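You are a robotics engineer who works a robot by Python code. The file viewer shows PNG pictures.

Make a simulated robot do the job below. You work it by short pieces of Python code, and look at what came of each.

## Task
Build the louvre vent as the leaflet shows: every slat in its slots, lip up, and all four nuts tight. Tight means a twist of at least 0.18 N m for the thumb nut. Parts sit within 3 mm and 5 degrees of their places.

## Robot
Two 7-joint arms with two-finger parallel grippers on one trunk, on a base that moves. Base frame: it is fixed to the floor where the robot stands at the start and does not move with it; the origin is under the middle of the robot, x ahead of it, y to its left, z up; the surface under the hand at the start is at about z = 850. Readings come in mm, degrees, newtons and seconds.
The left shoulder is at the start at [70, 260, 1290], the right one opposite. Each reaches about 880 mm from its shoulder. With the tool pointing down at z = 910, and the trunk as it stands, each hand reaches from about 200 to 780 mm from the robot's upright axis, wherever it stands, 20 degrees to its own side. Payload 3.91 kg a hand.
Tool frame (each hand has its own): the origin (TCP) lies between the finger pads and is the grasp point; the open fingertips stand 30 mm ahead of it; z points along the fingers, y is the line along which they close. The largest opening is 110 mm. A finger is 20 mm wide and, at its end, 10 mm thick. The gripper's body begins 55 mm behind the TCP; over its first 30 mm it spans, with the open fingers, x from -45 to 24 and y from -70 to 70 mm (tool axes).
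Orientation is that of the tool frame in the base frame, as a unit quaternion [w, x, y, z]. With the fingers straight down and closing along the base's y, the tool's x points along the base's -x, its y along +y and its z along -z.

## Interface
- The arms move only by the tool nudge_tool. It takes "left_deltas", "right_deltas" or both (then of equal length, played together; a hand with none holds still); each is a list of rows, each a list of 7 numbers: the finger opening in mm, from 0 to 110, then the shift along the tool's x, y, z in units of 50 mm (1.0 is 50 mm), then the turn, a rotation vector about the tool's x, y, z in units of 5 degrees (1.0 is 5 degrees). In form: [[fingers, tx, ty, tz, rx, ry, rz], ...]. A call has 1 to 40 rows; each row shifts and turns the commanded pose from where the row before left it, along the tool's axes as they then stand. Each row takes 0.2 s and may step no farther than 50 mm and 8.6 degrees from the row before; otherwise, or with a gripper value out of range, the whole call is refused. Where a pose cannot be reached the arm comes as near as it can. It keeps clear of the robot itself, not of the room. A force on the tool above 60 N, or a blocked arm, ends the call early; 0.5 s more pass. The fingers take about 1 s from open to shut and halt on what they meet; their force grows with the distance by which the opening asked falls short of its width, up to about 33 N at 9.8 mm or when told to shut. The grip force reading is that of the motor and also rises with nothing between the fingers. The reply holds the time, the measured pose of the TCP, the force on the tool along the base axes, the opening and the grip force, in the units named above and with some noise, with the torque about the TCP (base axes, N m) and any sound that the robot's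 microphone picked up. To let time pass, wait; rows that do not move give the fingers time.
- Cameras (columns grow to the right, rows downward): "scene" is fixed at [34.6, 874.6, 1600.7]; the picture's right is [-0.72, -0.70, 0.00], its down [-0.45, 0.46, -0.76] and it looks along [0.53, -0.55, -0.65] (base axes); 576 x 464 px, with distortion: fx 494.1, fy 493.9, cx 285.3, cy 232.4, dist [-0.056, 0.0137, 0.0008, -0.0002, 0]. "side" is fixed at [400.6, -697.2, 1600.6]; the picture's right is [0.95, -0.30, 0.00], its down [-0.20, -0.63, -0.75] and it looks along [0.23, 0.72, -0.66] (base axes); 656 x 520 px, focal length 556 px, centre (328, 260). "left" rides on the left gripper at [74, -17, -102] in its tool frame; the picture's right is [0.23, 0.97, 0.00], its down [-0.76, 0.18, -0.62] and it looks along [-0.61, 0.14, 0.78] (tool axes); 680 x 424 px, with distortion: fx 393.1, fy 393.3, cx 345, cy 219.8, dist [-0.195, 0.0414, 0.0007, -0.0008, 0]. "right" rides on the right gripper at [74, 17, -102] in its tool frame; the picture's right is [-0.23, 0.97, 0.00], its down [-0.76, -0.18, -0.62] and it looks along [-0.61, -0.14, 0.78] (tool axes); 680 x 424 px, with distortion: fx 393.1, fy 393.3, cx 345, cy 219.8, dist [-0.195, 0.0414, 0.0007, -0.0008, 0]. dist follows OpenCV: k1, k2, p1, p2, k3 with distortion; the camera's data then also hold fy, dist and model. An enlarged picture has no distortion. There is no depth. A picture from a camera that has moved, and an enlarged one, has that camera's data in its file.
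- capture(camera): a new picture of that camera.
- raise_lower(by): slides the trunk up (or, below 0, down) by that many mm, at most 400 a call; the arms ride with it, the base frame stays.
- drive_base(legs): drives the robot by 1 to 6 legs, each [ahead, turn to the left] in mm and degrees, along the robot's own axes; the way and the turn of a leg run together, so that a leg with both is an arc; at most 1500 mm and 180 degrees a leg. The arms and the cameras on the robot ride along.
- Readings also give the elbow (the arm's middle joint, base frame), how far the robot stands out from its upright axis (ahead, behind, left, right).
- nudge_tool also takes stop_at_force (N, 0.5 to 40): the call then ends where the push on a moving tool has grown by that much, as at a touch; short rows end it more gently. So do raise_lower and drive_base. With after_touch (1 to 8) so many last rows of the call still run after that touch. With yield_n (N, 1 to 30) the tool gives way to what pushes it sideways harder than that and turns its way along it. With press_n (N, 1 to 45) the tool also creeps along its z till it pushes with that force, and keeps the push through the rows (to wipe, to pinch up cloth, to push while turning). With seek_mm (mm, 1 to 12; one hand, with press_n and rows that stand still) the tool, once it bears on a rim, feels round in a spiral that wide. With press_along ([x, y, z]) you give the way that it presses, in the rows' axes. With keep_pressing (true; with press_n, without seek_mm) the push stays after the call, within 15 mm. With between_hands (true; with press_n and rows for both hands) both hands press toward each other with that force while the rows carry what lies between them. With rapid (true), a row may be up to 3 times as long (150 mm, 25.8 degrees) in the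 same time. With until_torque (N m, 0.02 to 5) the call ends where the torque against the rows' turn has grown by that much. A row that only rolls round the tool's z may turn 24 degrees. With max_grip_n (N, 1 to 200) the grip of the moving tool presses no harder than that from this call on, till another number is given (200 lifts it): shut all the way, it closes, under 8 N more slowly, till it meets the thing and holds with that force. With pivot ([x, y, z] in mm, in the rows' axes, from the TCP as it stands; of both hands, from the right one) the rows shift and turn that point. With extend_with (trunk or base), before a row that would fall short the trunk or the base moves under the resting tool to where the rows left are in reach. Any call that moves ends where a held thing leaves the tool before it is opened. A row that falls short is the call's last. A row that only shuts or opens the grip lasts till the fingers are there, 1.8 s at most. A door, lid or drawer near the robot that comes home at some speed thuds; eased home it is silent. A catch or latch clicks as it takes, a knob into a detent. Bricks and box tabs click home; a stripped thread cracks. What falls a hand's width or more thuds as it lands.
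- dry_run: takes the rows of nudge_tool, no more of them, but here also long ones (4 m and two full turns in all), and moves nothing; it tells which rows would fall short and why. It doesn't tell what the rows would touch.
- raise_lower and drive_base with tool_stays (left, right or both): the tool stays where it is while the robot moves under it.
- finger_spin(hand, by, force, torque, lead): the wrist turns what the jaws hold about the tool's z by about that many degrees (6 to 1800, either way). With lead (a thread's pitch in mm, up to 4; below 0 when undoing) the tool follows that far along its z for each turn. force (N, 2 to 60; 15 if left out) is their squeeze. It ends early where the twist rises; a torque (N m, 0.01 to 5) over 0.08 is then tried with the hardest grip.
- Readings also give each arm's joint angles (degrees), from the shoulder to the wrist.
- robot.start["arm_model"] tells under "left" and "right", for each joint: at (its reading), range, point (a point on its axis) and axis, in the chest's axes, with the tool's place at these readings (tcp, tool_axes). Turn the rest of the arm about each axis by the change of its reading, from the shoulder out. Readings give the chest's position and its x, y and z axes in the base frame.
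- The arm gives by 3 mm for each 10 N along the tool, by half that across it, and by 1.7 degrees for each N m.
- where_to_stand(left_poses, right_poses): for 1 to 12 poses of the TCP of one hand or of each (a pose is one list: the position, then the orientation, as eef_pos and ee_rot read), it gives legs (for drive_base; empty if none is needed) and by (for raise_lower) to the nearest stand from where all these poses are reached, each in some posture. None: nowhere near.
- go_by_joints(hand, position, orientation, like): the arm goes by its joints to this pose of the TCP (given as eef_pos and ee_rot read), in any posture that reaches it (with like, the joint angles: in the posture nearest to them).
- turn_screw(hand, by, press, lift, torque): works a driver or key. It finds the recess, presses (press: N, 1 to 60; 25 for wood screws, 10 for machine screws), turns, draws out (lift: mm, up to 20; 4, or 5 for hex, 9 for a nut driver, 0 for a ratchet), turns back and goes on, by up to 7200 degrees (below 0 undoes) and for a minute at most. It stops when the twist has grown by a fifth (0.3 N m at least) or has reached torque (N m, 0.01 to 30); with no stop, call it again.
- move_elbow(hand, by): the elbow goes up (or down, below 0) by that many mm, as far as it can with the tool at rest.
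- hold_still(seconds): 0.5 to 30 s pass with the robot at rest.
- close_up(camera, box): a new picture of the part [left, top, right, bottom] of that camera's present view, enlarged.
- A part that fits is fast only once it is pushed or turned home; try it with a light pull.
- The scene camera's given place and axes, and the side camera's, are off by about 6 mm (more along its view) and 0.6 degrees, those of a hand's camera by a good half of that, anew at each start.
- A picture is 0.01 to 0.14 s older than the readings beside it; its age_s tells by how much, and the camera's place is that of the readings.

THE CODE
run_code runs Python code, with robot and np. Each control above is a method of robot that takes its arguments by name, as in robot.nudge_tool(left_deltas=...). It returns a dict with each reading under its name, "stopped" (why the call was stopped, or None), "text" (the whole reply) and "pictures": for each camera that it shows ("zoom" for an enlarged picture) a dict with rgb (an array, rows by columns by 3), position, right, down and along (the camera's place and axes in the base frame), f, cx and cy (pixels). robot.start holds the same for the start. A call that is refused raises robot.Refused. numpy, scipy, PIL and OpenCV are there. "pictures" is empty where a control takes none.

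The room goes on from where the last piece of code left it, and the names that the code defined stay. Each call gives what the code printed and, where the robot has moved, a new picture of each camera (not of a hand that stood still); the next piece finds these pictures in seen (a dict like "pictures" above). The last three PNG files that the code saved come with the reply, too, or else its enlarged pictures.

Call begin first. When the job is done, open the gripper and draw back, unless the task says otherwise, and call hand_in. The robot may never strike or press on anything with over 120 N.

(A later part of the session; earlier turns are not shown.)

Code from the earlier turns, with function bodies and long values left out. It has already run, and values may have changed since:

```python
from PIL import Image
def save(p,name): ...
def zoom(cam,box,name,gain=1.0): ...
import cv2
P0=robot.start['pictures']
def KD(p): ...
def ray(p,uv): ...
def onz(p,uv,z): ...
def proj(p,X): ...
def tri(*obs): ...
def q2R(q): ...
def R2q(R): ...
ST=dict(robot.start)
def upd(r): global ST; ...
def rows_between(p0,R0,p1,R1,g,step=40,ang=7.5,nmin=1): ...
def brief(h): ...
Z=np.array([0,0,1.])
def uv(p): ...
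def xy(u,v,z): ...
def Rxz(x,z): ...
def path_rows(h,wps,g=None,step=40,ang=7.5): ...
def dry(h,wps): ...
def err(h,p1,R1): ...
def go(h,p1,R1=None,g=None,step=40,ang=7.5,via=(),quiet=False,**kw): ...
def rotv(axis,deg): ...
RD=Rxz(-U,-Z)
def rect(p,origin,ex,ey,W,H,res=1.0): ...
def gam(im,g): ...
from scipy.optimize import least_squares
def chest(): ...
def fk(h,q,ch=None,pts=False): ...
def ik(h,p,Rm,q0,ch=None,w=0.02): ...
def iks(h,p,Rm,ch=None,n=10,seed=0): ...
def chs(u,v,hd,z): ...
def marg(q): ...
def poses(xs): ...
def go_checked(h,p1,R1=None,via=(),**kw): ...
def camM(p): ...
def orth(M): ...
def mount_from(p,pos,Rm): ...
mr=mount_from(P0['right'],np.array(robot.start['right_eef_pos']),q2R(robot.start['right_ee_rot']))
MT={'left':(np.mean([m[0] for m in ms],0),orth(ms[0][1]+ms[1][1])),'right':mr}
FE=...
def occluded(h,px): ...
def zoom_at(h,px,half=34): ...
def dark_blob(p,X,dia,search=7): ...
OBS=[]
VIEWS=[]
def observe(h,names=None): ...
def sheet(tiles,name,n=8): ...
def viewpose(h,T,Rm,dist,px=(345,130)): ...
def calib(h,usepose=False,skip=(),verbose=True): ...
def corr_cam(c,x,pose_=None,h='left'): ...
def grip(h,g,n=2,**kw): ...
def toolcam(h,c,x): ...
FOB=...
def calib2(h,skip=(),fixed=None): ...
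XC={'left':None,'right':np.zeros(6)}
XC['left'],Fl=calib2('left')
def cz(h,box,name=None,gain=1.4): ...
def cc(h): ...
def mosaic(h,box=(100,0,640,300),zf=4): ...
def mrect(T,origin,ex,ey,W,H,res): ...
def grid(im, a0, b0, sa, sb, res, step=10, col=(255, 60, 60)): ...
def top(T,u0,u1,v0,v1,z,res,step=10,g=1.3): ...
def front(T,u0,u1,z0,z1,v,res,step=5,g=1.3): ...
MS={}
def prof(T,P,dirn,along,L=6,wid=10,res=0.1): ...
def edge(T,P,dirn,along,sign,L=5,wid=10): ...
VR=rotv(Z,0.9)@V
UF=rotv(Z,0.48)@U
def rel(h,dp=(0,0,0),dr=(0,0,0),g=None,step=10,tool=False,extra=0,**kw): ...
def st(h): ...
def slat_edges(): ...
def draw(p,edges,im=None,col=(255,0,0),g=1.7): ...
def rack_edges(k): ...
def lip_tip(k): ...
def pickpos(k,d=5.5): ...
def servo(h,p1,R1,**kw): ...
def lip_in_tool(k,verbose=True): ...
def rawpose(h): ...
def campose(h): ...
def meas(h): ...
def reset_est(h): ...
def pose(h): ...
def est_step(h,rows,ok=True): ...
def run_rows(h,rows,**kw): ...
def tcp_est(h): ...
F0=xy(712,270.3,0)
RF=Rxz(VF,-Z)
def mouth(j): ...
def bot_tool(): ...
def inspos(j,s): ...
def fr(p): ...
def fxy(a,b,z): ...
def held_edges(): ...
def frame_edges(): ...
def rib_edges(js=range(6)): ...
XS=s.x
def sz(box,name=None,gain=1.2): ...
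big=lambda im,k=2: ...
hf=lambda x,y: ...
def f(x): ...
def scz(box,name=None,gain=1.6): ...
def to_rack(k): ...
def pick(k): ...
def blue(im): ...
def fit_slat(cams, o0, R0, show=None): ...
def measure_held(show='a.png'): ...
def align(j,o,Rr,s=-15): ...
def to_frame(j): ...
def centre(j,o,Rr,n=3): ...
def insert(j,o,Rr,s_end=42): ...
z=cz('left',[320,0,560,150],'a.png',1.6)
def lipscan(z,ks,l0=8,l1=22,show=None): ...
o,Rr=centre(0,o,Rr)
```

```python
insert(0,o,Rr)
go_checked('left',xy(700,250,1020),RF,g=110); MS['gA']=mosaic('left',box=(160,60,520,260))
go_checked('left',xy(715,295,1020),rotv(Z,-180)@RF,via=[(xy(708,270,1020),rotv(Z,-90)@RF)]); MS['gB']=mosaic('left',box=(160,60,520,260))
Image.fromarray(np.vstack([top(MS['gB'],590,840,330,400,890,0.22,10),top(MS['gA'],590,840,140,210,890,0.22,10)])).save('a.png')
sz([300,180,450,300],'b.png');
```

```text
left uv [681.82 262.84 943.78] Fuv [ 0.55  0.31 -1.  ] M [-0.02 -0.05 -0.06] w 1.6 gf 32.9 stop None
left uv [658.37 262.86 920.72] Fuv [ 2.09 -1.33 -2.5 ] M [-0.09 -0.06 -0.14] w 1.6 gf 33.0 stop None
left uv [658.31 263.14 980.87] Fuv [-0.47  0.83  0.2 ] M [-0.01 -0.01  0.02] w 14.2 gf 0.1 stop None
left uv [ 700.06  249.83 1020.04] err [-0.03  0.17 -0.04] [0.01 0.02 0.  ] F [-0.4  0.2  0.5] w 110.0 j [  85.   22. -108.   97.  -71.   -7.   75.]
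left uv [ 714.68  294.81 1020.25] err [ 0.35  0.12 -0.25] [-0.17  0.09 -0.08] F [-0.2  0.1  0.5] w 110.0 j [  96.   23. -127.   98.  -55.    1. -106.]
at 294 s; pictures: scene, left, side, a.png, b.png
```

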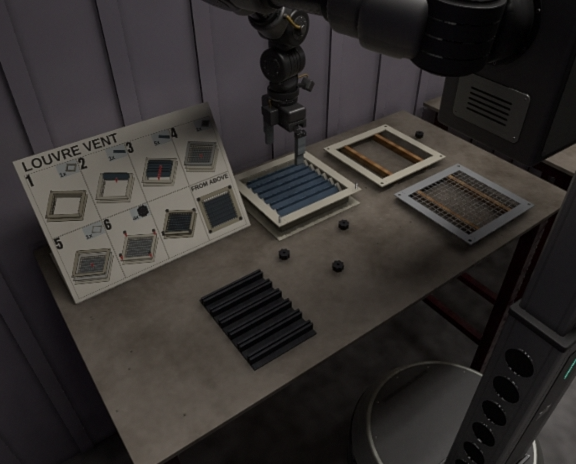

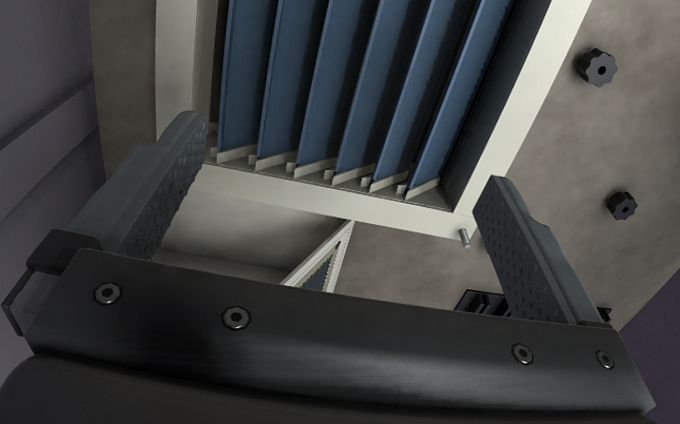

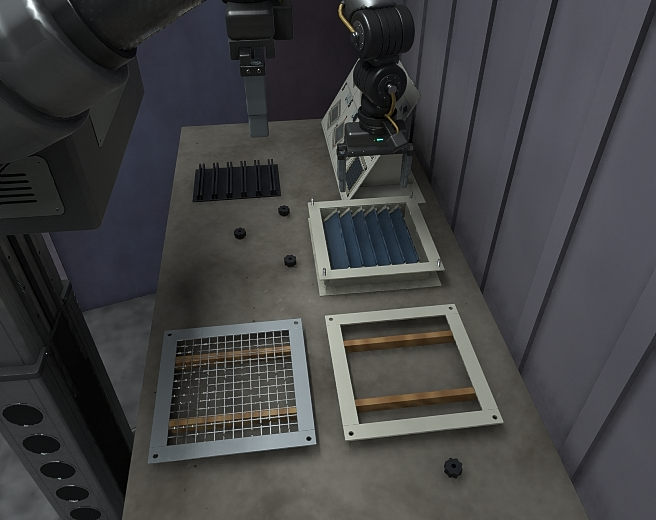

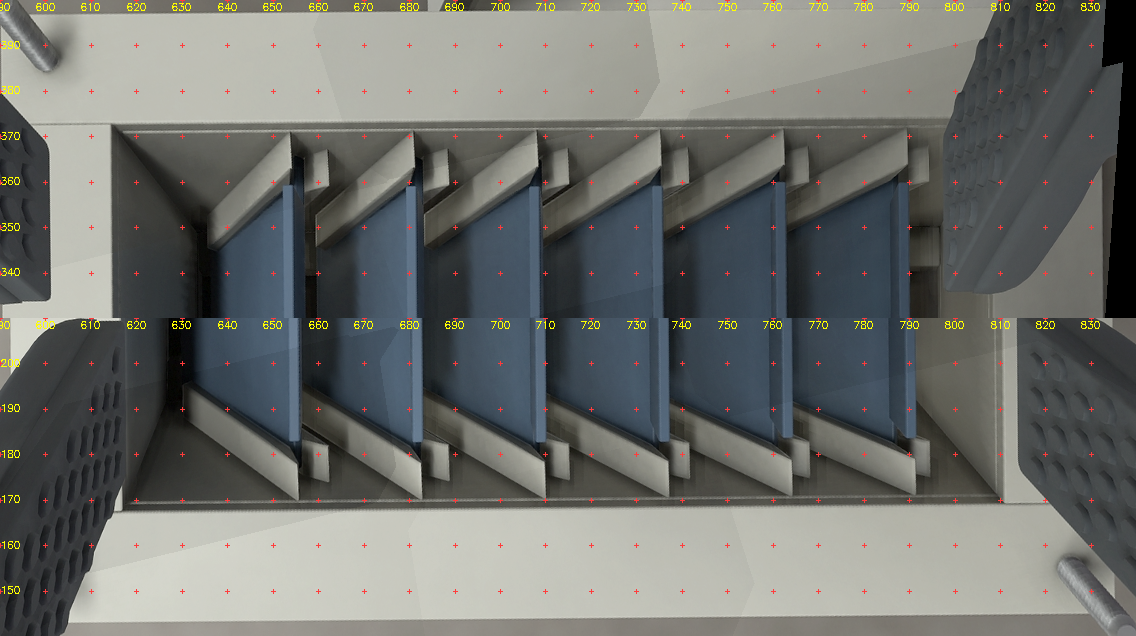

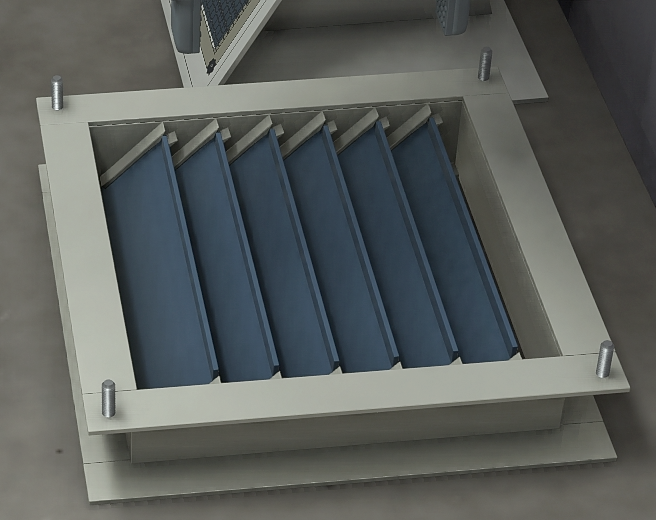

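```python
MS['gB2']=mosaic('left',box=(180,150,500,300),zf=3)
a=cz('left',[250,190,420,296],'a.png',1.3)
b=sz([315,150,445,215],'b.png')
c=scz([190,90,290,240],'c.png')
```

```text
at 295 s; pictures: scene, side, a.png, b.png, c.png
```

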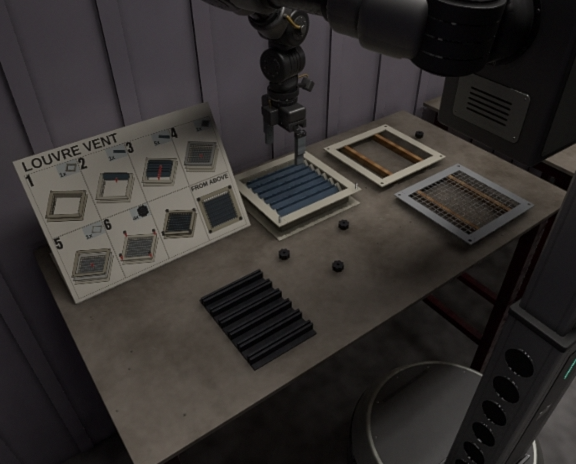

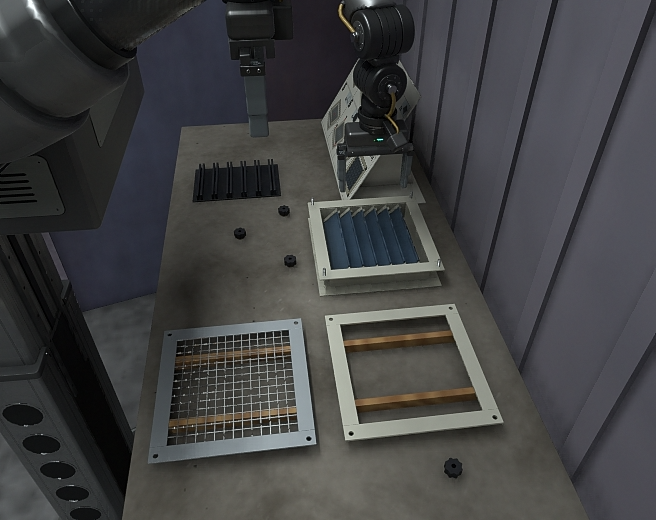

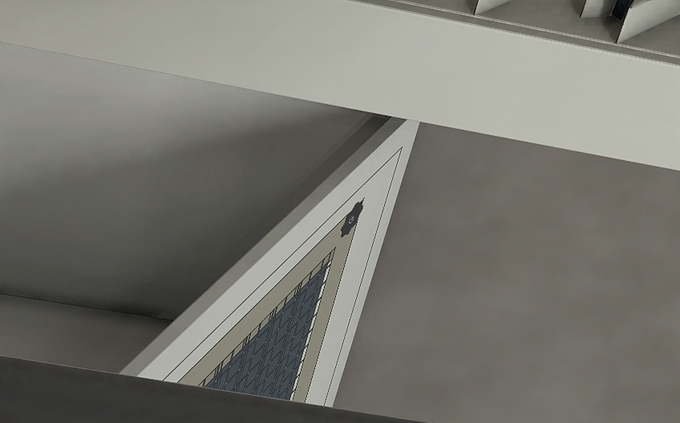

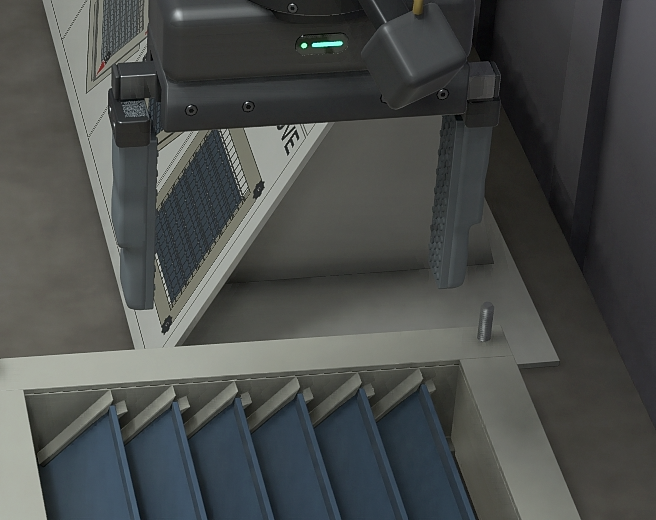

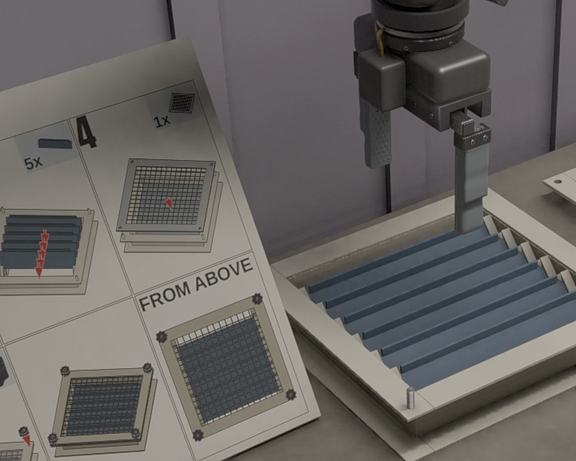

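```python
print('bottom corner',uv(onz(c,(320,416),853)))
X,r_=tri((c,(191,38)),(corr_cam(P0['side'],XS),(421,95))); print('top corner',uv(X),r_)
X,r_=tri((c,(292,395)),(a,(352,218)),(b,(167,324))); print('printed nut',uv(X),r_)
X,r_=tri((c,(258,298)),(b,(259,189))); print('printed nut 2',uv(X),r_)
print('foot',uv(onz(b,(558,363),853)))
dry('left',[(xy(600,220,1020),rotv(Z,-90)@RF),(xy(500,130,1000),RF)])
go_checked('left',xy(500,110,1000),RF,via=[(xy(620,220,1020),rotv(Z,-90)@RF)]); MS['mA']=mosaic('left',box=(160,60,520,280))
Image.fromarray(top(MS['mA'],400,640,-60,100,871.5,0.22,10)).save('a.png')
```

```text
bottom corner [678.11 419.31 853.  ]
top corner [ 826.26  422.05 1115.95] [1.69, 1.69]
printed nut [688.13 437.28 876.21] [0.41, 0.12, 0.3]
printed nut 2 [727.42 437.74 944.65] [0.26, 0.26]
foot [867.63 420.63 853.  ]
DRY left hand would fall short: row 24 (row 24: the arm would meet the other arm; short by 12.0 mm and 8.0 degrees; the last pose is in reach with the trunk moved by -300.0 mm; with extend_with the robot looks for a place from which the rows are in reach)
NOT MOVED: left hand would fall short: row 22, 23, 24 (row 22: the arm would meet the other arm; short by 10.0 mm and 5.0 degrees; the last pose is in reach with the trunk moved by -300.0 mm; with extend_with the robot looks for a place from which the rows are in reach)
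at 295 s; pictures: scene, side, a.png
```

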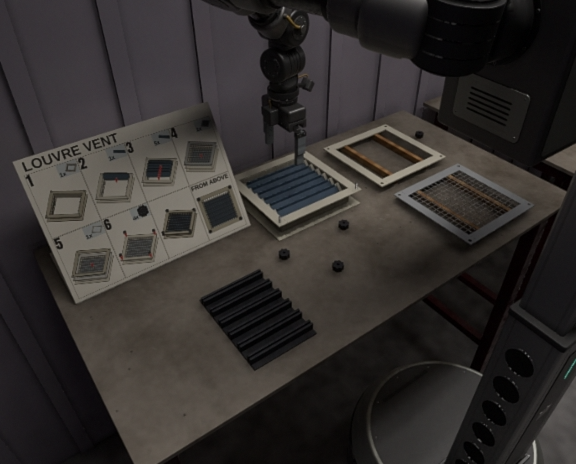

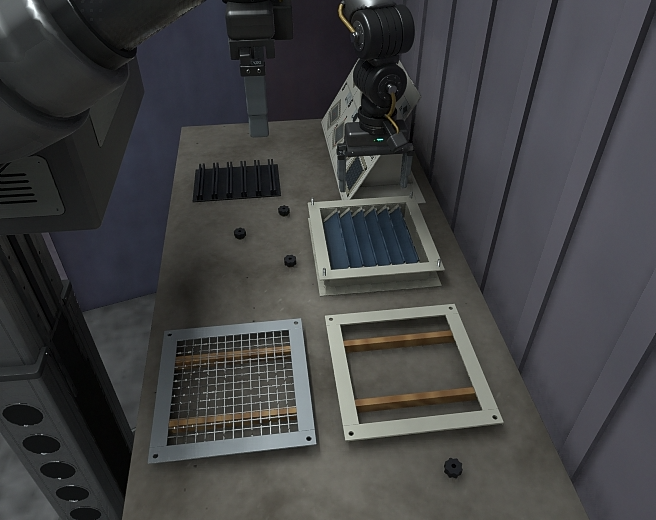

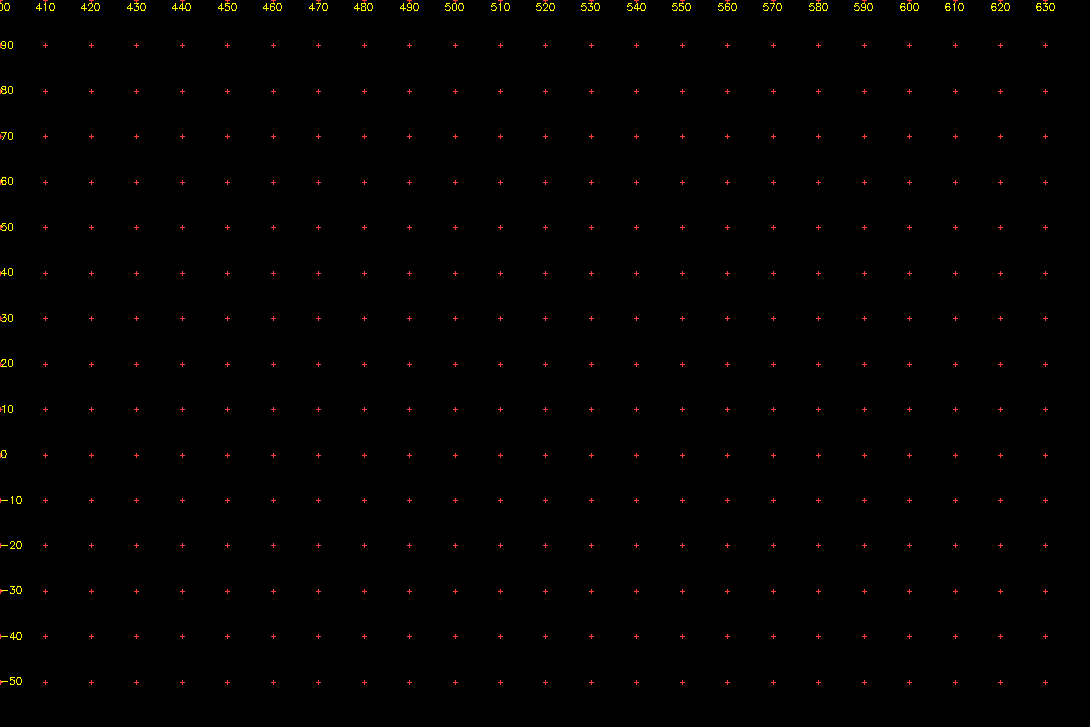

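```python
RF2=rotv(Z,-180)@RF
go_checked('left',fxy(-107,0,945),RF2,via=[(fxy(-107,0,1000),RF2)],g=40,step=25)
r=rel('left',-Z*29,step=5,stop_at_force=4); st('left')
cz('left',[220,60,480,260],'a.png',1.3)
sz([290,170,400,290],'b.png');
```

```text
left uv [604.94 268.91 944.83] err [0.16 0.47 0.17] [ 0.05 -0.08 -0.07] F [ 0.4 -0.7 -0.8] w 40.7 j [  83.   23. -124.  111.  -56.  -19.  -95.]
left uv [605.32 269.5  916.3 ] Fuv [-0.35  0.24  0.6 ] M [ 0.01  0.01 -0.01] w 40.7 gf 0.2 stop None
at 299 s; pictures: scene, left, side, a.png, b.png
```

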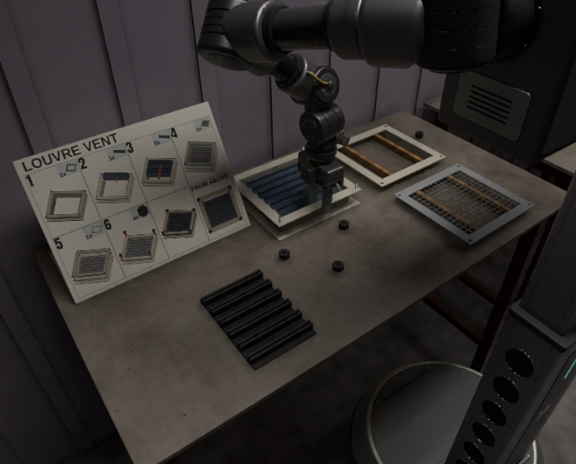

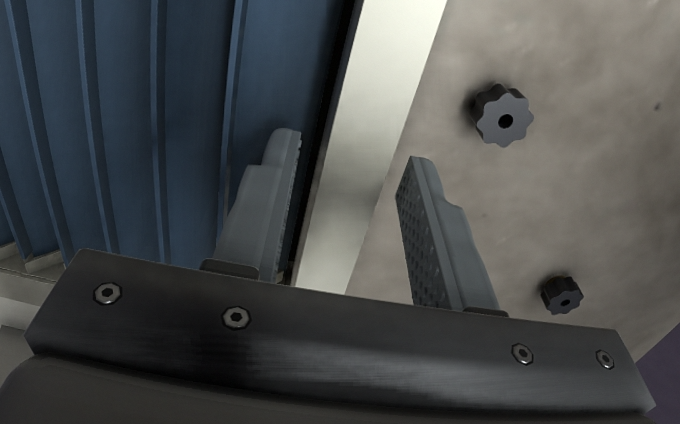

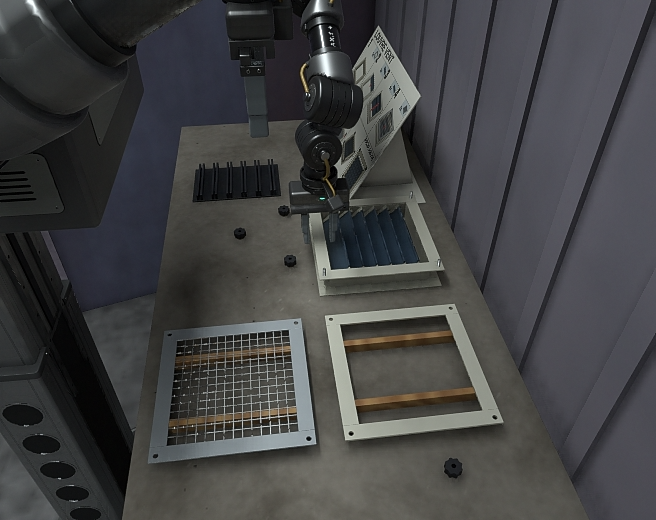

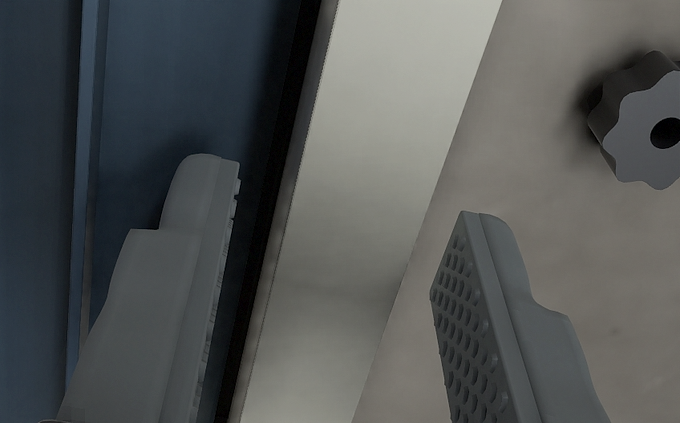

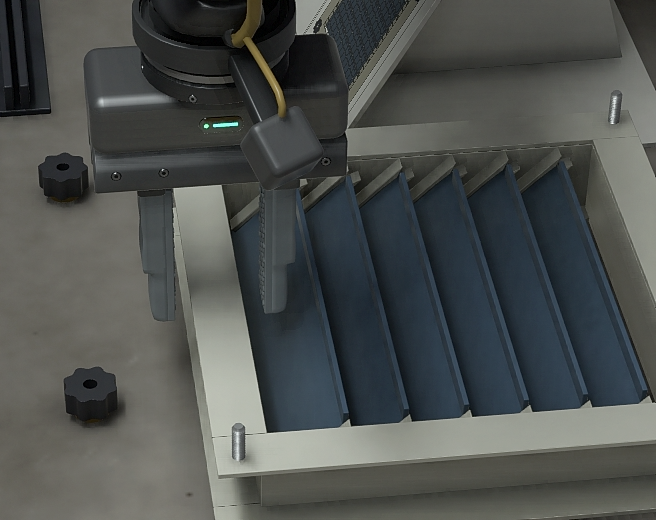

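```python
b0=sz([300,180,450,300])
grip('left',27,n=2); grip('left',12,n=3); upd(robot.hold_still(seconds=0.5)); st('left')
r=rel('left',-UF*6,step=1.5,stop_at_force=12); upd(robot.hold_still(seconds=0.5)); st('left')
b1=sz([300,180,450,300])
Image.fromarray(np.dstack([b0['rgb'][...,1],b1['rgb'][...,1],b1['rgb'][...,1]])).save('a.png')
```

```text
left uv [605.32 269.5  916.3 ] Fuv [-1.51 -0.09 -0.2 ] M [-0.02  0.1  -0.06] w 23.9 gf 32.9 stop None
STOPPED stopped in row 4 (left hand): the force on the tool changed by as much as was asked; the commanded pose now lies on the row's line, as far along as the tool got
left uv [601.68 269.56 916.62] Fuv [-3.65  0.41  0.4 ] M [-0.03 -0.05 -0.06] w 23.8 gf 32.6 stop None
at 304 s; pictures: scene, left, side, a.png
```

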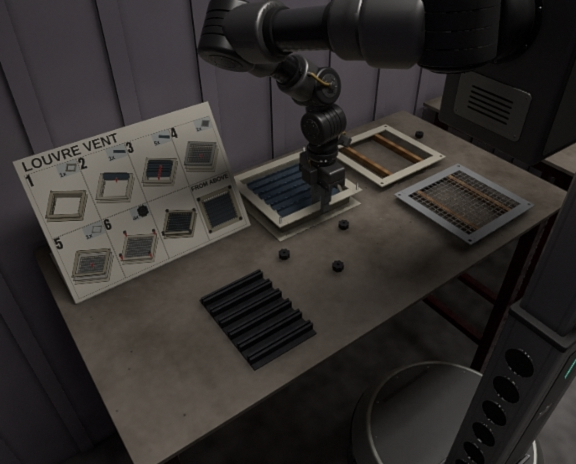

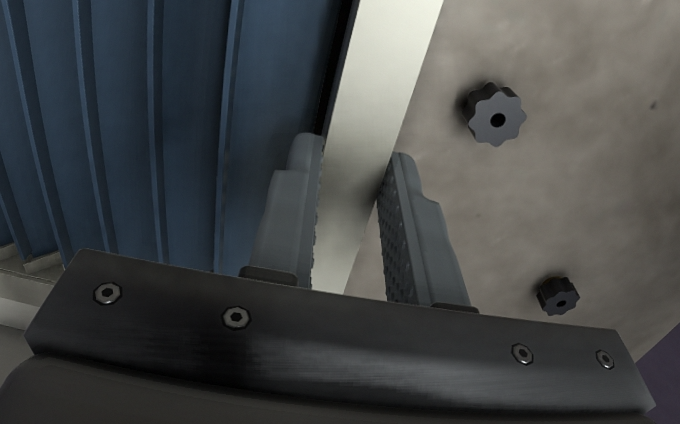

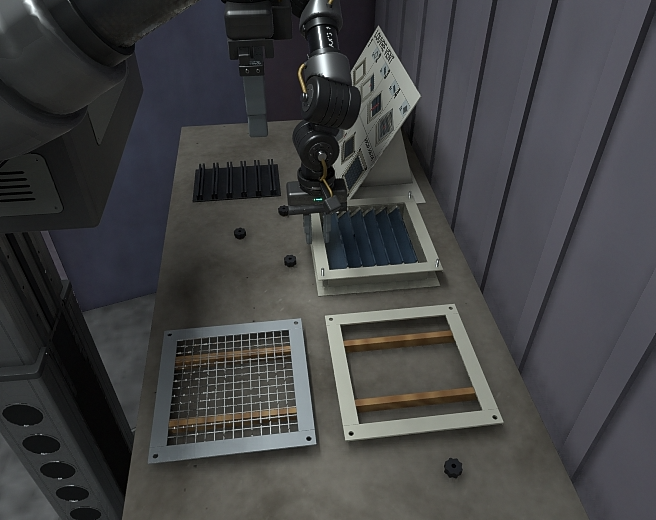

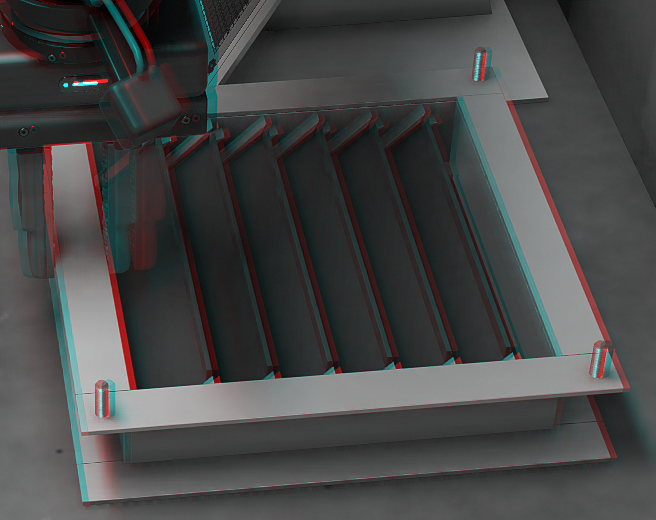

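```python
r=rel('left',-UF*23,step=3,stop_at_force=25); upd(robot.hold_still(seconds=0.5)); st('left')
rel('left',UF*1.5); st('left')
grip('left',36,n=3); rel('left',Z*90,step=15); st('left')
b1=sz([285,180,445,300],'a.png')
print(ST['right_joint angles'],uv(pose('right')[0]))
```

```text
filter reset [ 3.87 -0.42  0.16] [-0.05 -0.15  0.05]
left uv [582.57 269.69 916.78] Fuv [4.42 0.86 1.2 ] M [-0.04 -0.21 -0.05] w 23.8 gf 33.1 stop None
left uv [583.31 269.7  916.78] Fuv [ 1.67 -0.19  0.5 ] M [-0.13 -0.14 -0.08] w 23.8 gf 33.1 stop None
left uv [ 582.84  269.59 1007.43] Fuv [0.1  0.02 0.2 ] M [-0.06 -0.01  0.01] w 35.7 gf 0.2 stop None
[116.7, 7.1, -75.0, 133.1, -83.4, 31.4, -138.5] [ 512.75   30.69 1321.08]
at 309 s; pictures: scene, left, side, a.png
```

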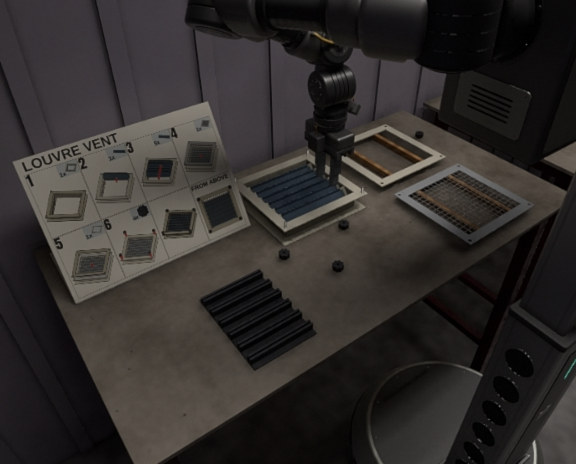

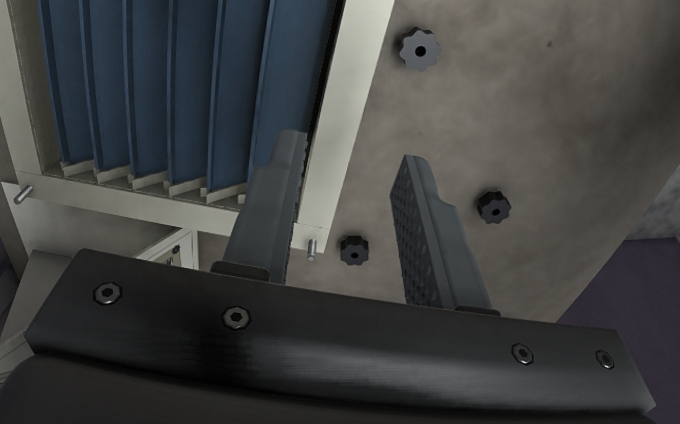

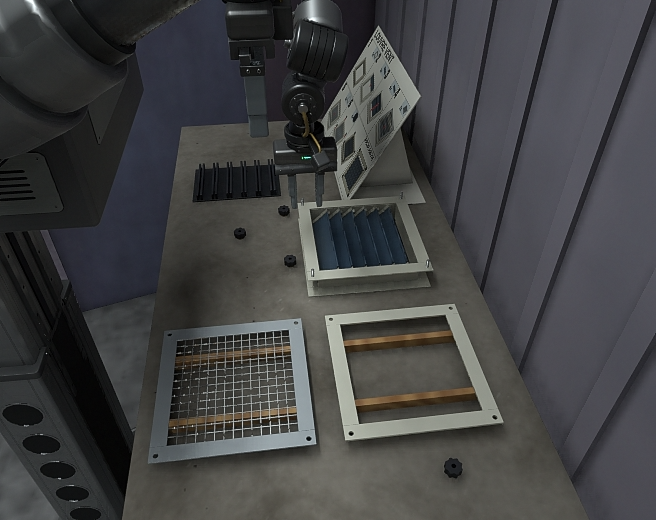

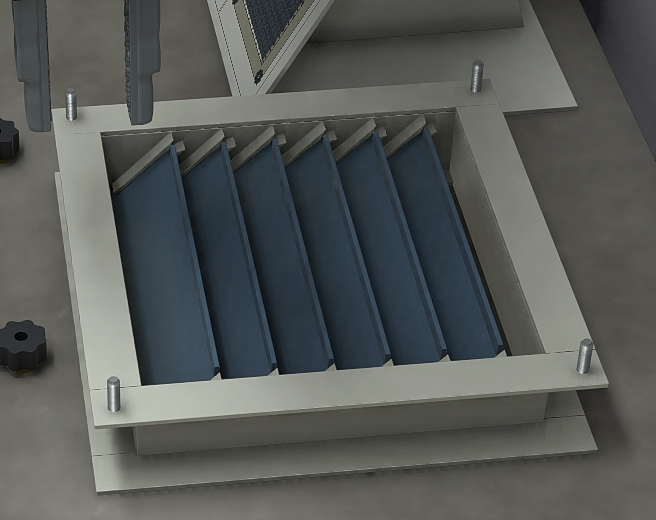

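```python
def observe(h,names=None):
    upd(robot.hold_still(seconds=0.5))
    c=robot.capture(camera=h)['pictures'][h]; vi=len(VIEWS)
    VIEWS.append(dict(h=h,cam=c,pose=pose(h),raw=rawpose(h),q=ST[h+'_joint angles']))
    cc_=corr_cam(c,XC[h],pose(h),h); tiles=[]
    for nm in (names or FE):
        X=FE[nm]; dd=X-c['position']
        if dd@c['along']<0.7*np.linalg.norm(dd) or np.linalg.norm(dd)>480: continue
        px=proj(cc_,X)[0]
        if occluded(h,px): continue
        z=zoom_at(h,px)
        try: b,dia,res,el=dark_blob(corr_cam(z,XC[h],pose(h),h),X,8 if nm[0]!='n' else 6.5)
        except Exception as ex: continue
        zz={k:v for k,v in z.items() if k!='rgb'}
        OBS.append(dict(h=h,v=vi,nm=nm,cam=zz,px=b,dia=dia,res=res))
        im=gam(z['rgb'],1.4).copy(); cv2.ellipse(im,el,(255,0,0),1)
        t=cv2.getRectSubPix(im,(110,110),(float(b[0]),float(b[1]))); cv2.putText(t,f'{len(OBS)-1}{nm}',(1,12),0,0.4,(255,0,255),1); tiles.append(t)
    return tiles
# right mount: mirror of the left nominal
Mi=np.diag([1,-1,1.]); Ml=MT['left'][1]
MT['right']=(Mi@MT['left'][0],np.c_[-Mi@Ml[:,0],Mi@Ml[:,1],Mi@Ml[:,2]]); print(MT['right'],mr)
reset_est('right')
go_checked('left',xy(580,330,1040),RF2,g=110)
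TL=[]
for p,Rm in ((xy(520,-100,1150),RD),(xy(560,-130,1040),RD),(xy(500,-100,1030),rotv(Z,45)@RD),(xy(560,-60,1050),rotv(Z,90)@RD)):
    if go_checked('right',p,Rm) is not None: TL+=observe('right')
sheet(TL,'a.png')
```

```text
(array([  73.5,   17.2, -102. ]), array([[-0.23, -0.76, -0.61],
       [ 0.97, -0.18, -0.14],
       [ 0.  , -0.62,  0.78]])) (array([  74.5 ,   17.7 , -101.35]), array([[-0.23, -0.76, -0.61],
       [ 0.97, -0.18, -0.14],
       [ 0.  , -0.62,  0.78]]))
left uv [ 579.99  330.37 1039.38] err [-0.06 -0.36  0.62] [-0.02 -0.14  0.11] F [-0.4  0.6  0.8] w 110.0 j [  93.   36. -120.  128.  -66.  -15.  -92.]
NOT MOVED: right hand would fall short: row 4, 5 (row 4: joint 3, 4 at its end (1 is at the shoulder); short by 31.0 mm and 1.0 degrees; the last pose is in reach with the trunk moved by -200.0 mm; with extend_with the robot looks for a place from which the rows are in reach)
right uv [ 561.59 -130.31 1038.99] err [-1.5   0.61  1.01] [-0.04 -0.05  0.04] F [-0.3 -0.8 -0.3] w 109.8 j [  91.   29. -119.  131.  -68.  -17. -171.]
NOT MOVED: right hand would fall short: row 1, 2, 3, 4, 5, 6 (row 1: joint 5, 7 at its end (1 is at the shoulder); short by 5.0 mm and 4.0 degrees; another posture of the arm reaches the last pose; with extend_with the robot looks for a place from which the rows are in reach)
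NOT MOVED: right hand would fall short: row 1, 2, 3, 4, 5, 6, 7, 8, 9, 10, 11, 12 (row 1: joint 7 at its end (1 is at the shoulder); short by 5.0 mm and 6.0 degrees; another posture of the arm reaches the last pose; with extend_with the robot looks for a place from which the rows are in reach)
at 314 s; pictures: scene, right, left, side, a.png
```

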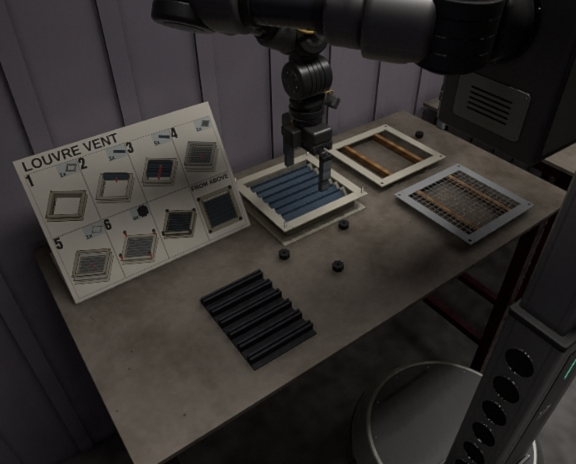

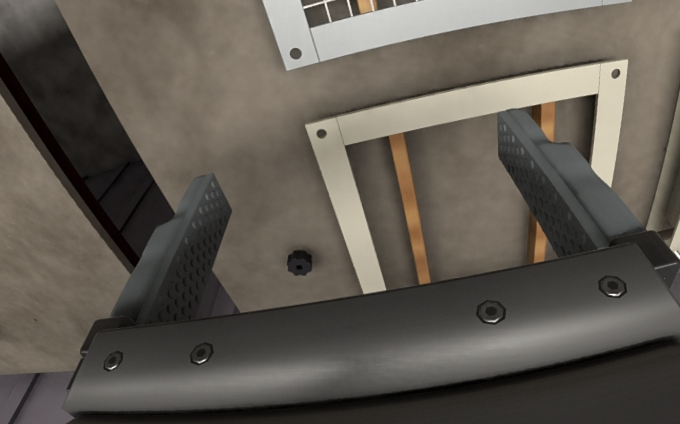

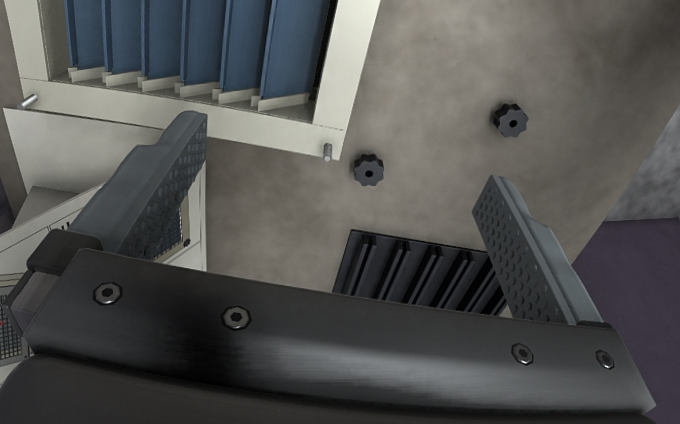

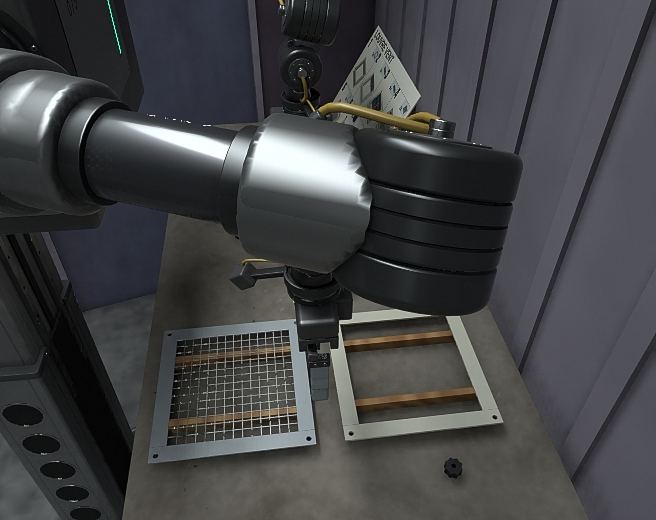

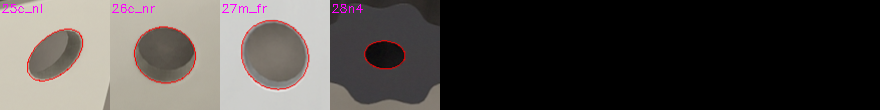

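```python
TL=[]
for p,Rm in ((xy(570,-120,1030),rotv(Z,-50)@RD),(xy(560,-110,1020),rotv(Z,-95)@RD),(xy(620,-130,1030),rotv(Z,-150)@RD),(xy(600,-60,1060),rotv(Z,-190)@RD),(xy(440,-130,1030),rotv(Z,-190)@RD),(xy(450,-60,1030),rotv(Z,-230)@RD),(xy(560,-70,1030),rotv(Z,-270)@RD),(xy(720,-80,1040),rotv(Z,-270)@RD),(xy(720,-200,1060),rotv(Z,-270)@RD@rotv([0,1,0],10))):
    if go_checked('right',p,Rm,quiet=True) is not None: TL+=observe('right'); print(np.round(ST['right_joint angles']))
sheet(TL,'a.png')
RFa=zoom('right',[440,90,560,200],'b.png',1.6); RFb=zoom('right',[140,160,260,270],'c.png',1.6)
```

```text
[  91.   27. -118.  129.  -68.  -16. -122.]
[  88.   25. -118.  130.  -68.  -19.  -74.]
[  91.   30. -114.  120.  -68.  -11.  -33.]
[  92.   19. -113.  122.  -70.  -10.   21.]
NOT MOVED: right hand would fall short: row 4 (row 4: joint 3, 4 at its end (1 is at the shoulder); short by 42.0 mm and 0.0 degrees; the last pose is in reach with the trunk moved by -450.0 mm; with extend_with the robot looks for a place from which the rows are in reach)
[  96.   -6. -139.  144.  -51.  -33.   95.]
[  92.   14. -129.  125.  -56.  -18.  104.]
[  95.   16. -124.   95.  -57.    2.   77.]
[ 100.   26. -127.   99.  -66.    0.   71.]
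at 332 s; pictures: scene, right, side, a.png, b.png, c.png
```

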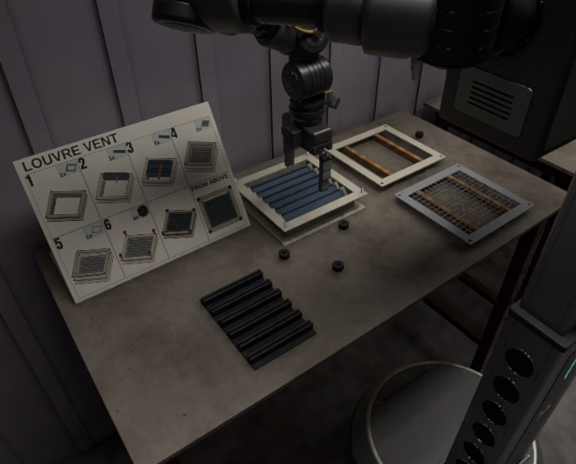

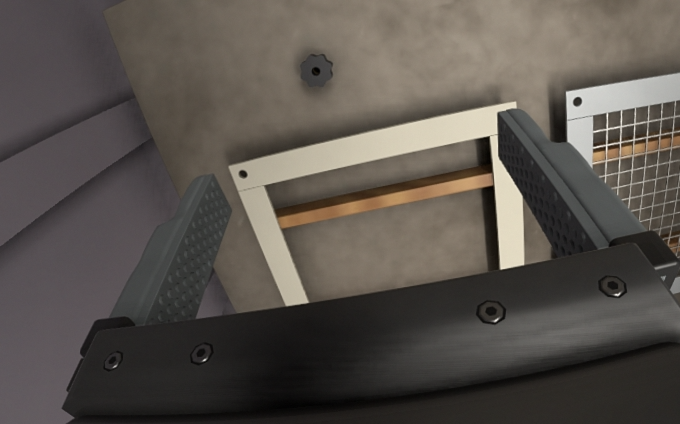

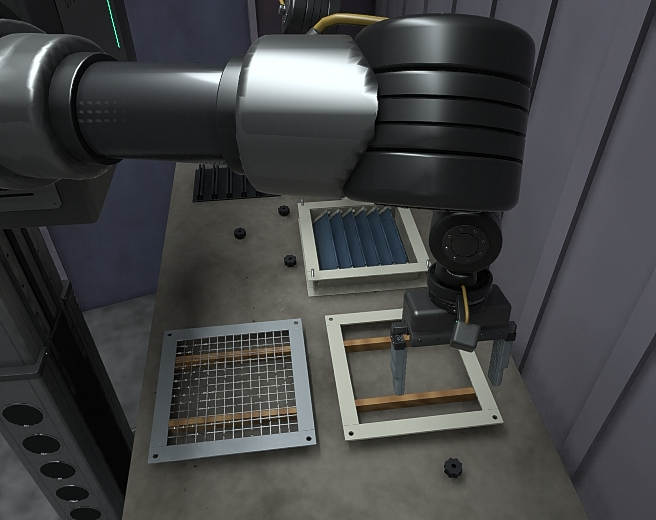

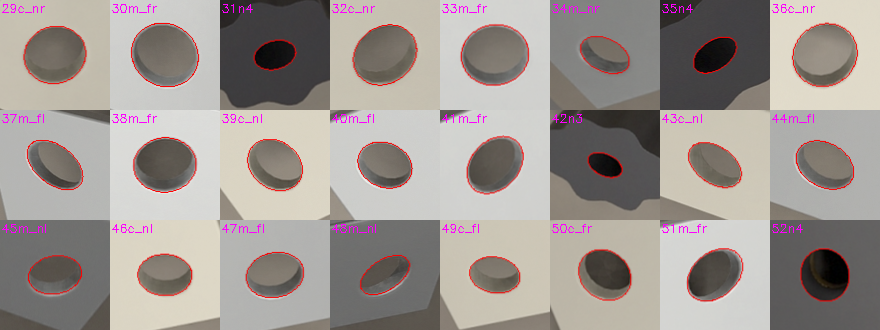

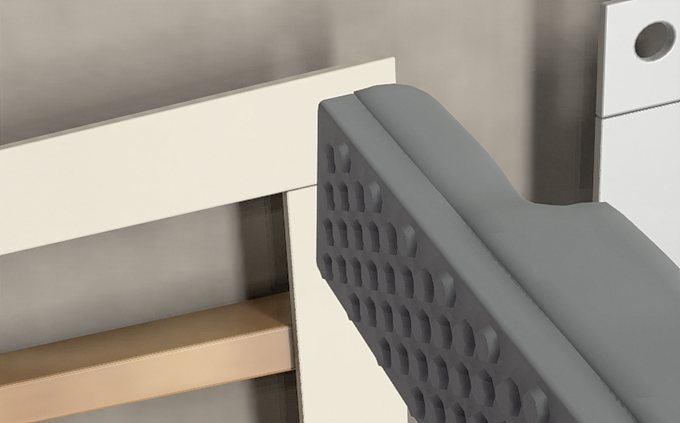

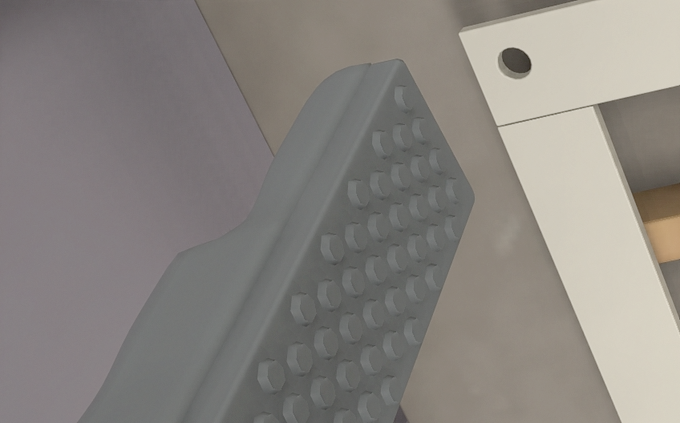

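```python
FOB['right']=[(RFa,109.8,1,1,(318,101)),(RFa,109.8,-1,1,(316,265)),(RFb,109.8,1,-1,(402,58)),(RFb,109.8,-1,-1,(476,197))]
XC['right'],Fr=calib2('right',skip=(45,48),fixed={k:Fl[k] for k in ('c_nl','m_fl','n3')})
FE.update({k:v for k,v in Fr.items() if k not in('c_nl','m_fl','n3')})
for i,o in enumerate(OBS):
    if o['h']=='right' and o['nm'] in('m_nl','m_nr','c_fl','c_fr'):
        c=corr_cam(o['cam'],XC['right'],VIEWS[o['v']]['pose'],'right'); print(i,o['nm'],uv(onz(c,o['px'],871.3 if o['nm'][0]=='m' else 872)))
def rect_fit(cams,cen,yaw,z,edges,rng=(4,1.5),show=None,fitz=False):
    # edges: ((a0,b0),(a1,b1),dz,outward normal); bright inside / darker outside
    x0=np.array([cen[0],cen[1],yaw,z]); x=x0.copy()
    def W(x,ab,dz):
        t=np.radians(x[2]); return np.c_[x[0]+ab[:,0]*np.cos(t)-ab[:,1]*np.sin(t),x[1]+ab[:,0]*np.sin(t)+ab[:,1]*np.cos(t),x[3]+dz+0*ab[:,0]]
    G=[cv2.GaussianBlur(c['rgb'].astype(np.float32).mean(2),(0,0),0.8) for c in cams]
    for rg in rng:
        D=[]
        for ci,c in enumerate(cams):
            H,Wd=G[ci].shape
            for e0,e1,nrm in edges:
                e0=np.array(e0,float);e1=np.array(e1,float);nrm=np.array(nrm,float)
                for t in np.linspace(0.04,0.96,30):
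                    m=e0+t*(e1-e0); X=W(x,np.array([m,m+(e1-e0)*0.005,m+nrm]),0.)
                    if (X[2]-X[0])@(X[0]-c['position'])<0.12*np.linalg.norm(X[0]-c['position']): continue  # only silhouette sides
                    if (X[0]-c['position'])@c['along']<50: continue
                    q=proj(c,X); d=q[1]-q[0]; n=np.array([-d[1],d[0]])/np.linalg.norm(d)
                    if n@(q[2]-q[0])<0: n=-n
                    sc=n@(q[2]-q[0]); ss=np.arange(-rg*sc-2,rg*sc+2,0.25); pts=q[0]+ss[:,None]*n
                    if pts.min()<1 or pts[:,0].max()>Wd-2 or pts[:,1].max()>H-2: continue
                    v=cv2.remap(G[ci],pts[:,0].astype(np.float32)[None],pts[:,1].astype(np.float32)[None],cv2.INTER_LINEAR)[0]
                    g=-np.gradient(v); k=g.argmax()
                    if g[k]<1.0 or v[:4].mean()<70 or k<3 or k>len(g)-4: continue
                    D.append((ci,m,pts[k],n,sc))
        def f(y):
            r=[]
            for ci,c in enumerate(cams):
                d=[e for e in D if e[0]==ci]
                if d: r+=list(((proj(c,W(y,np.array([e[1] for e in d]),0.))-np.array([e[2] for e in d]))*np.array([e[3] for e in d])).sum(1)/np.array([e[4] for e in d])/0.2)
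            return np.r_[r,(y[:2]-x0[:2])/10,(y[2]-x0[2])/3,(y[3]-x0[3])/(3 if fitz else 0.01)]
        s=least_squares(f,x,loss='cauchy'); x=s.x
    print('n',[sum(e[0]==i for e in D) for i in range(len(cams))],'med res',round(float(np.median(np.abs(s.fun[:-4])))*0.2,2),'centre uv',uv(np.array([x[0],x[1],x[3]])),'yaw',round(x[2],2))
    if show:
        ims=[]
        for ci,c in enumerate(cams):
            im=draw(c,[W(x,np.array([e0,e1],float),0.) for e0,e1,n in edges],g=1.3)
            for e in D:
                if e[0]==ci: cv2.circle(im,tuple(np.round(e[2]).astype(int)),2,(0,255,0),-1)
            ims.append(cv2.resize(im,(int(im.shape[1]*420/im.shape[0]),420)))
        Image.fromarray(np.hstack(ims[:3])).save(show)
    return x
OUTER=[((-119,-124),(119,-124),(0,-1)),((-119,124),(119,124),(0,1)),((-119,-124),(-119,124),(-1,0)),((119,-124),(119,124),(1,0))]
INNER=[((-95,-100),(95,-100),(0,1)),((-95,100),(95,100),(0,-1)),((-95,-100),(-95,100),(1,0)),((95,-100),(95,100),(-1,0))]
F0_orig=F0.copy(); YAW_orig=-10.52
cams=[sz([290,185,445,295]),scz([235,140,375,245])]
xf=rect_fit(cams,F0-UF*22.5,-10.52,894,OUTER+INNER,show='a.png')
xm=rect_fit([sz([140,310,325,470]),scz([390,160,540,255])],xy(438.5,-51,0),-9.5,871.3,OUTER,rng=(8,4,1.5),show='b.png')
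xc=rect_fit([sz([315,295,510,450]),scz([320,118,450,195])],xy(719,-47,0),-9.5,872,OUTER+INNER,rng=(8,4,1.5),show='c.png')
```

```text
chi 0.8230777366752942 x [-3.7  -1.12 -0.19  0.11 -0.14  0.55  0.39  0.49] sd [0.26 0.3  0.5  0.1  0.08 0.07 0.1  0.19]
c_nl [606.3   64.18 872.35]
c_nr [ 609.86 -164.1   872.22]
m_fl [544.35  63.15 871.47]
m_fr [ 547.81 -165.02  871.3 ]
n4 [ 747.38 -226.48  864.73]
34 m_nr [ 328.99 -168.87  871.3 ]
45 m_nl [326.36  61.14 871.3 ]
48 m_nl [327.59  58.72 871.3 ]
49 c_fl [823.79  66.49 872.  ]
50 c_fr [ 829.22 -159.6   872.  ]
n [66, 104] med res 0.2 centre uv [690.48 270.62 894.27] yaw -10.48
n [40, 60] med res 0.19 centre uv [436.19 -53.48 872.1 ] yaw -10.08
n [68, 117] med res 0.18 centre uv [716.75 -48.85 872.4 ] yaw -10.19
at 332 s; pictures: a.png, b.png, c.png
```

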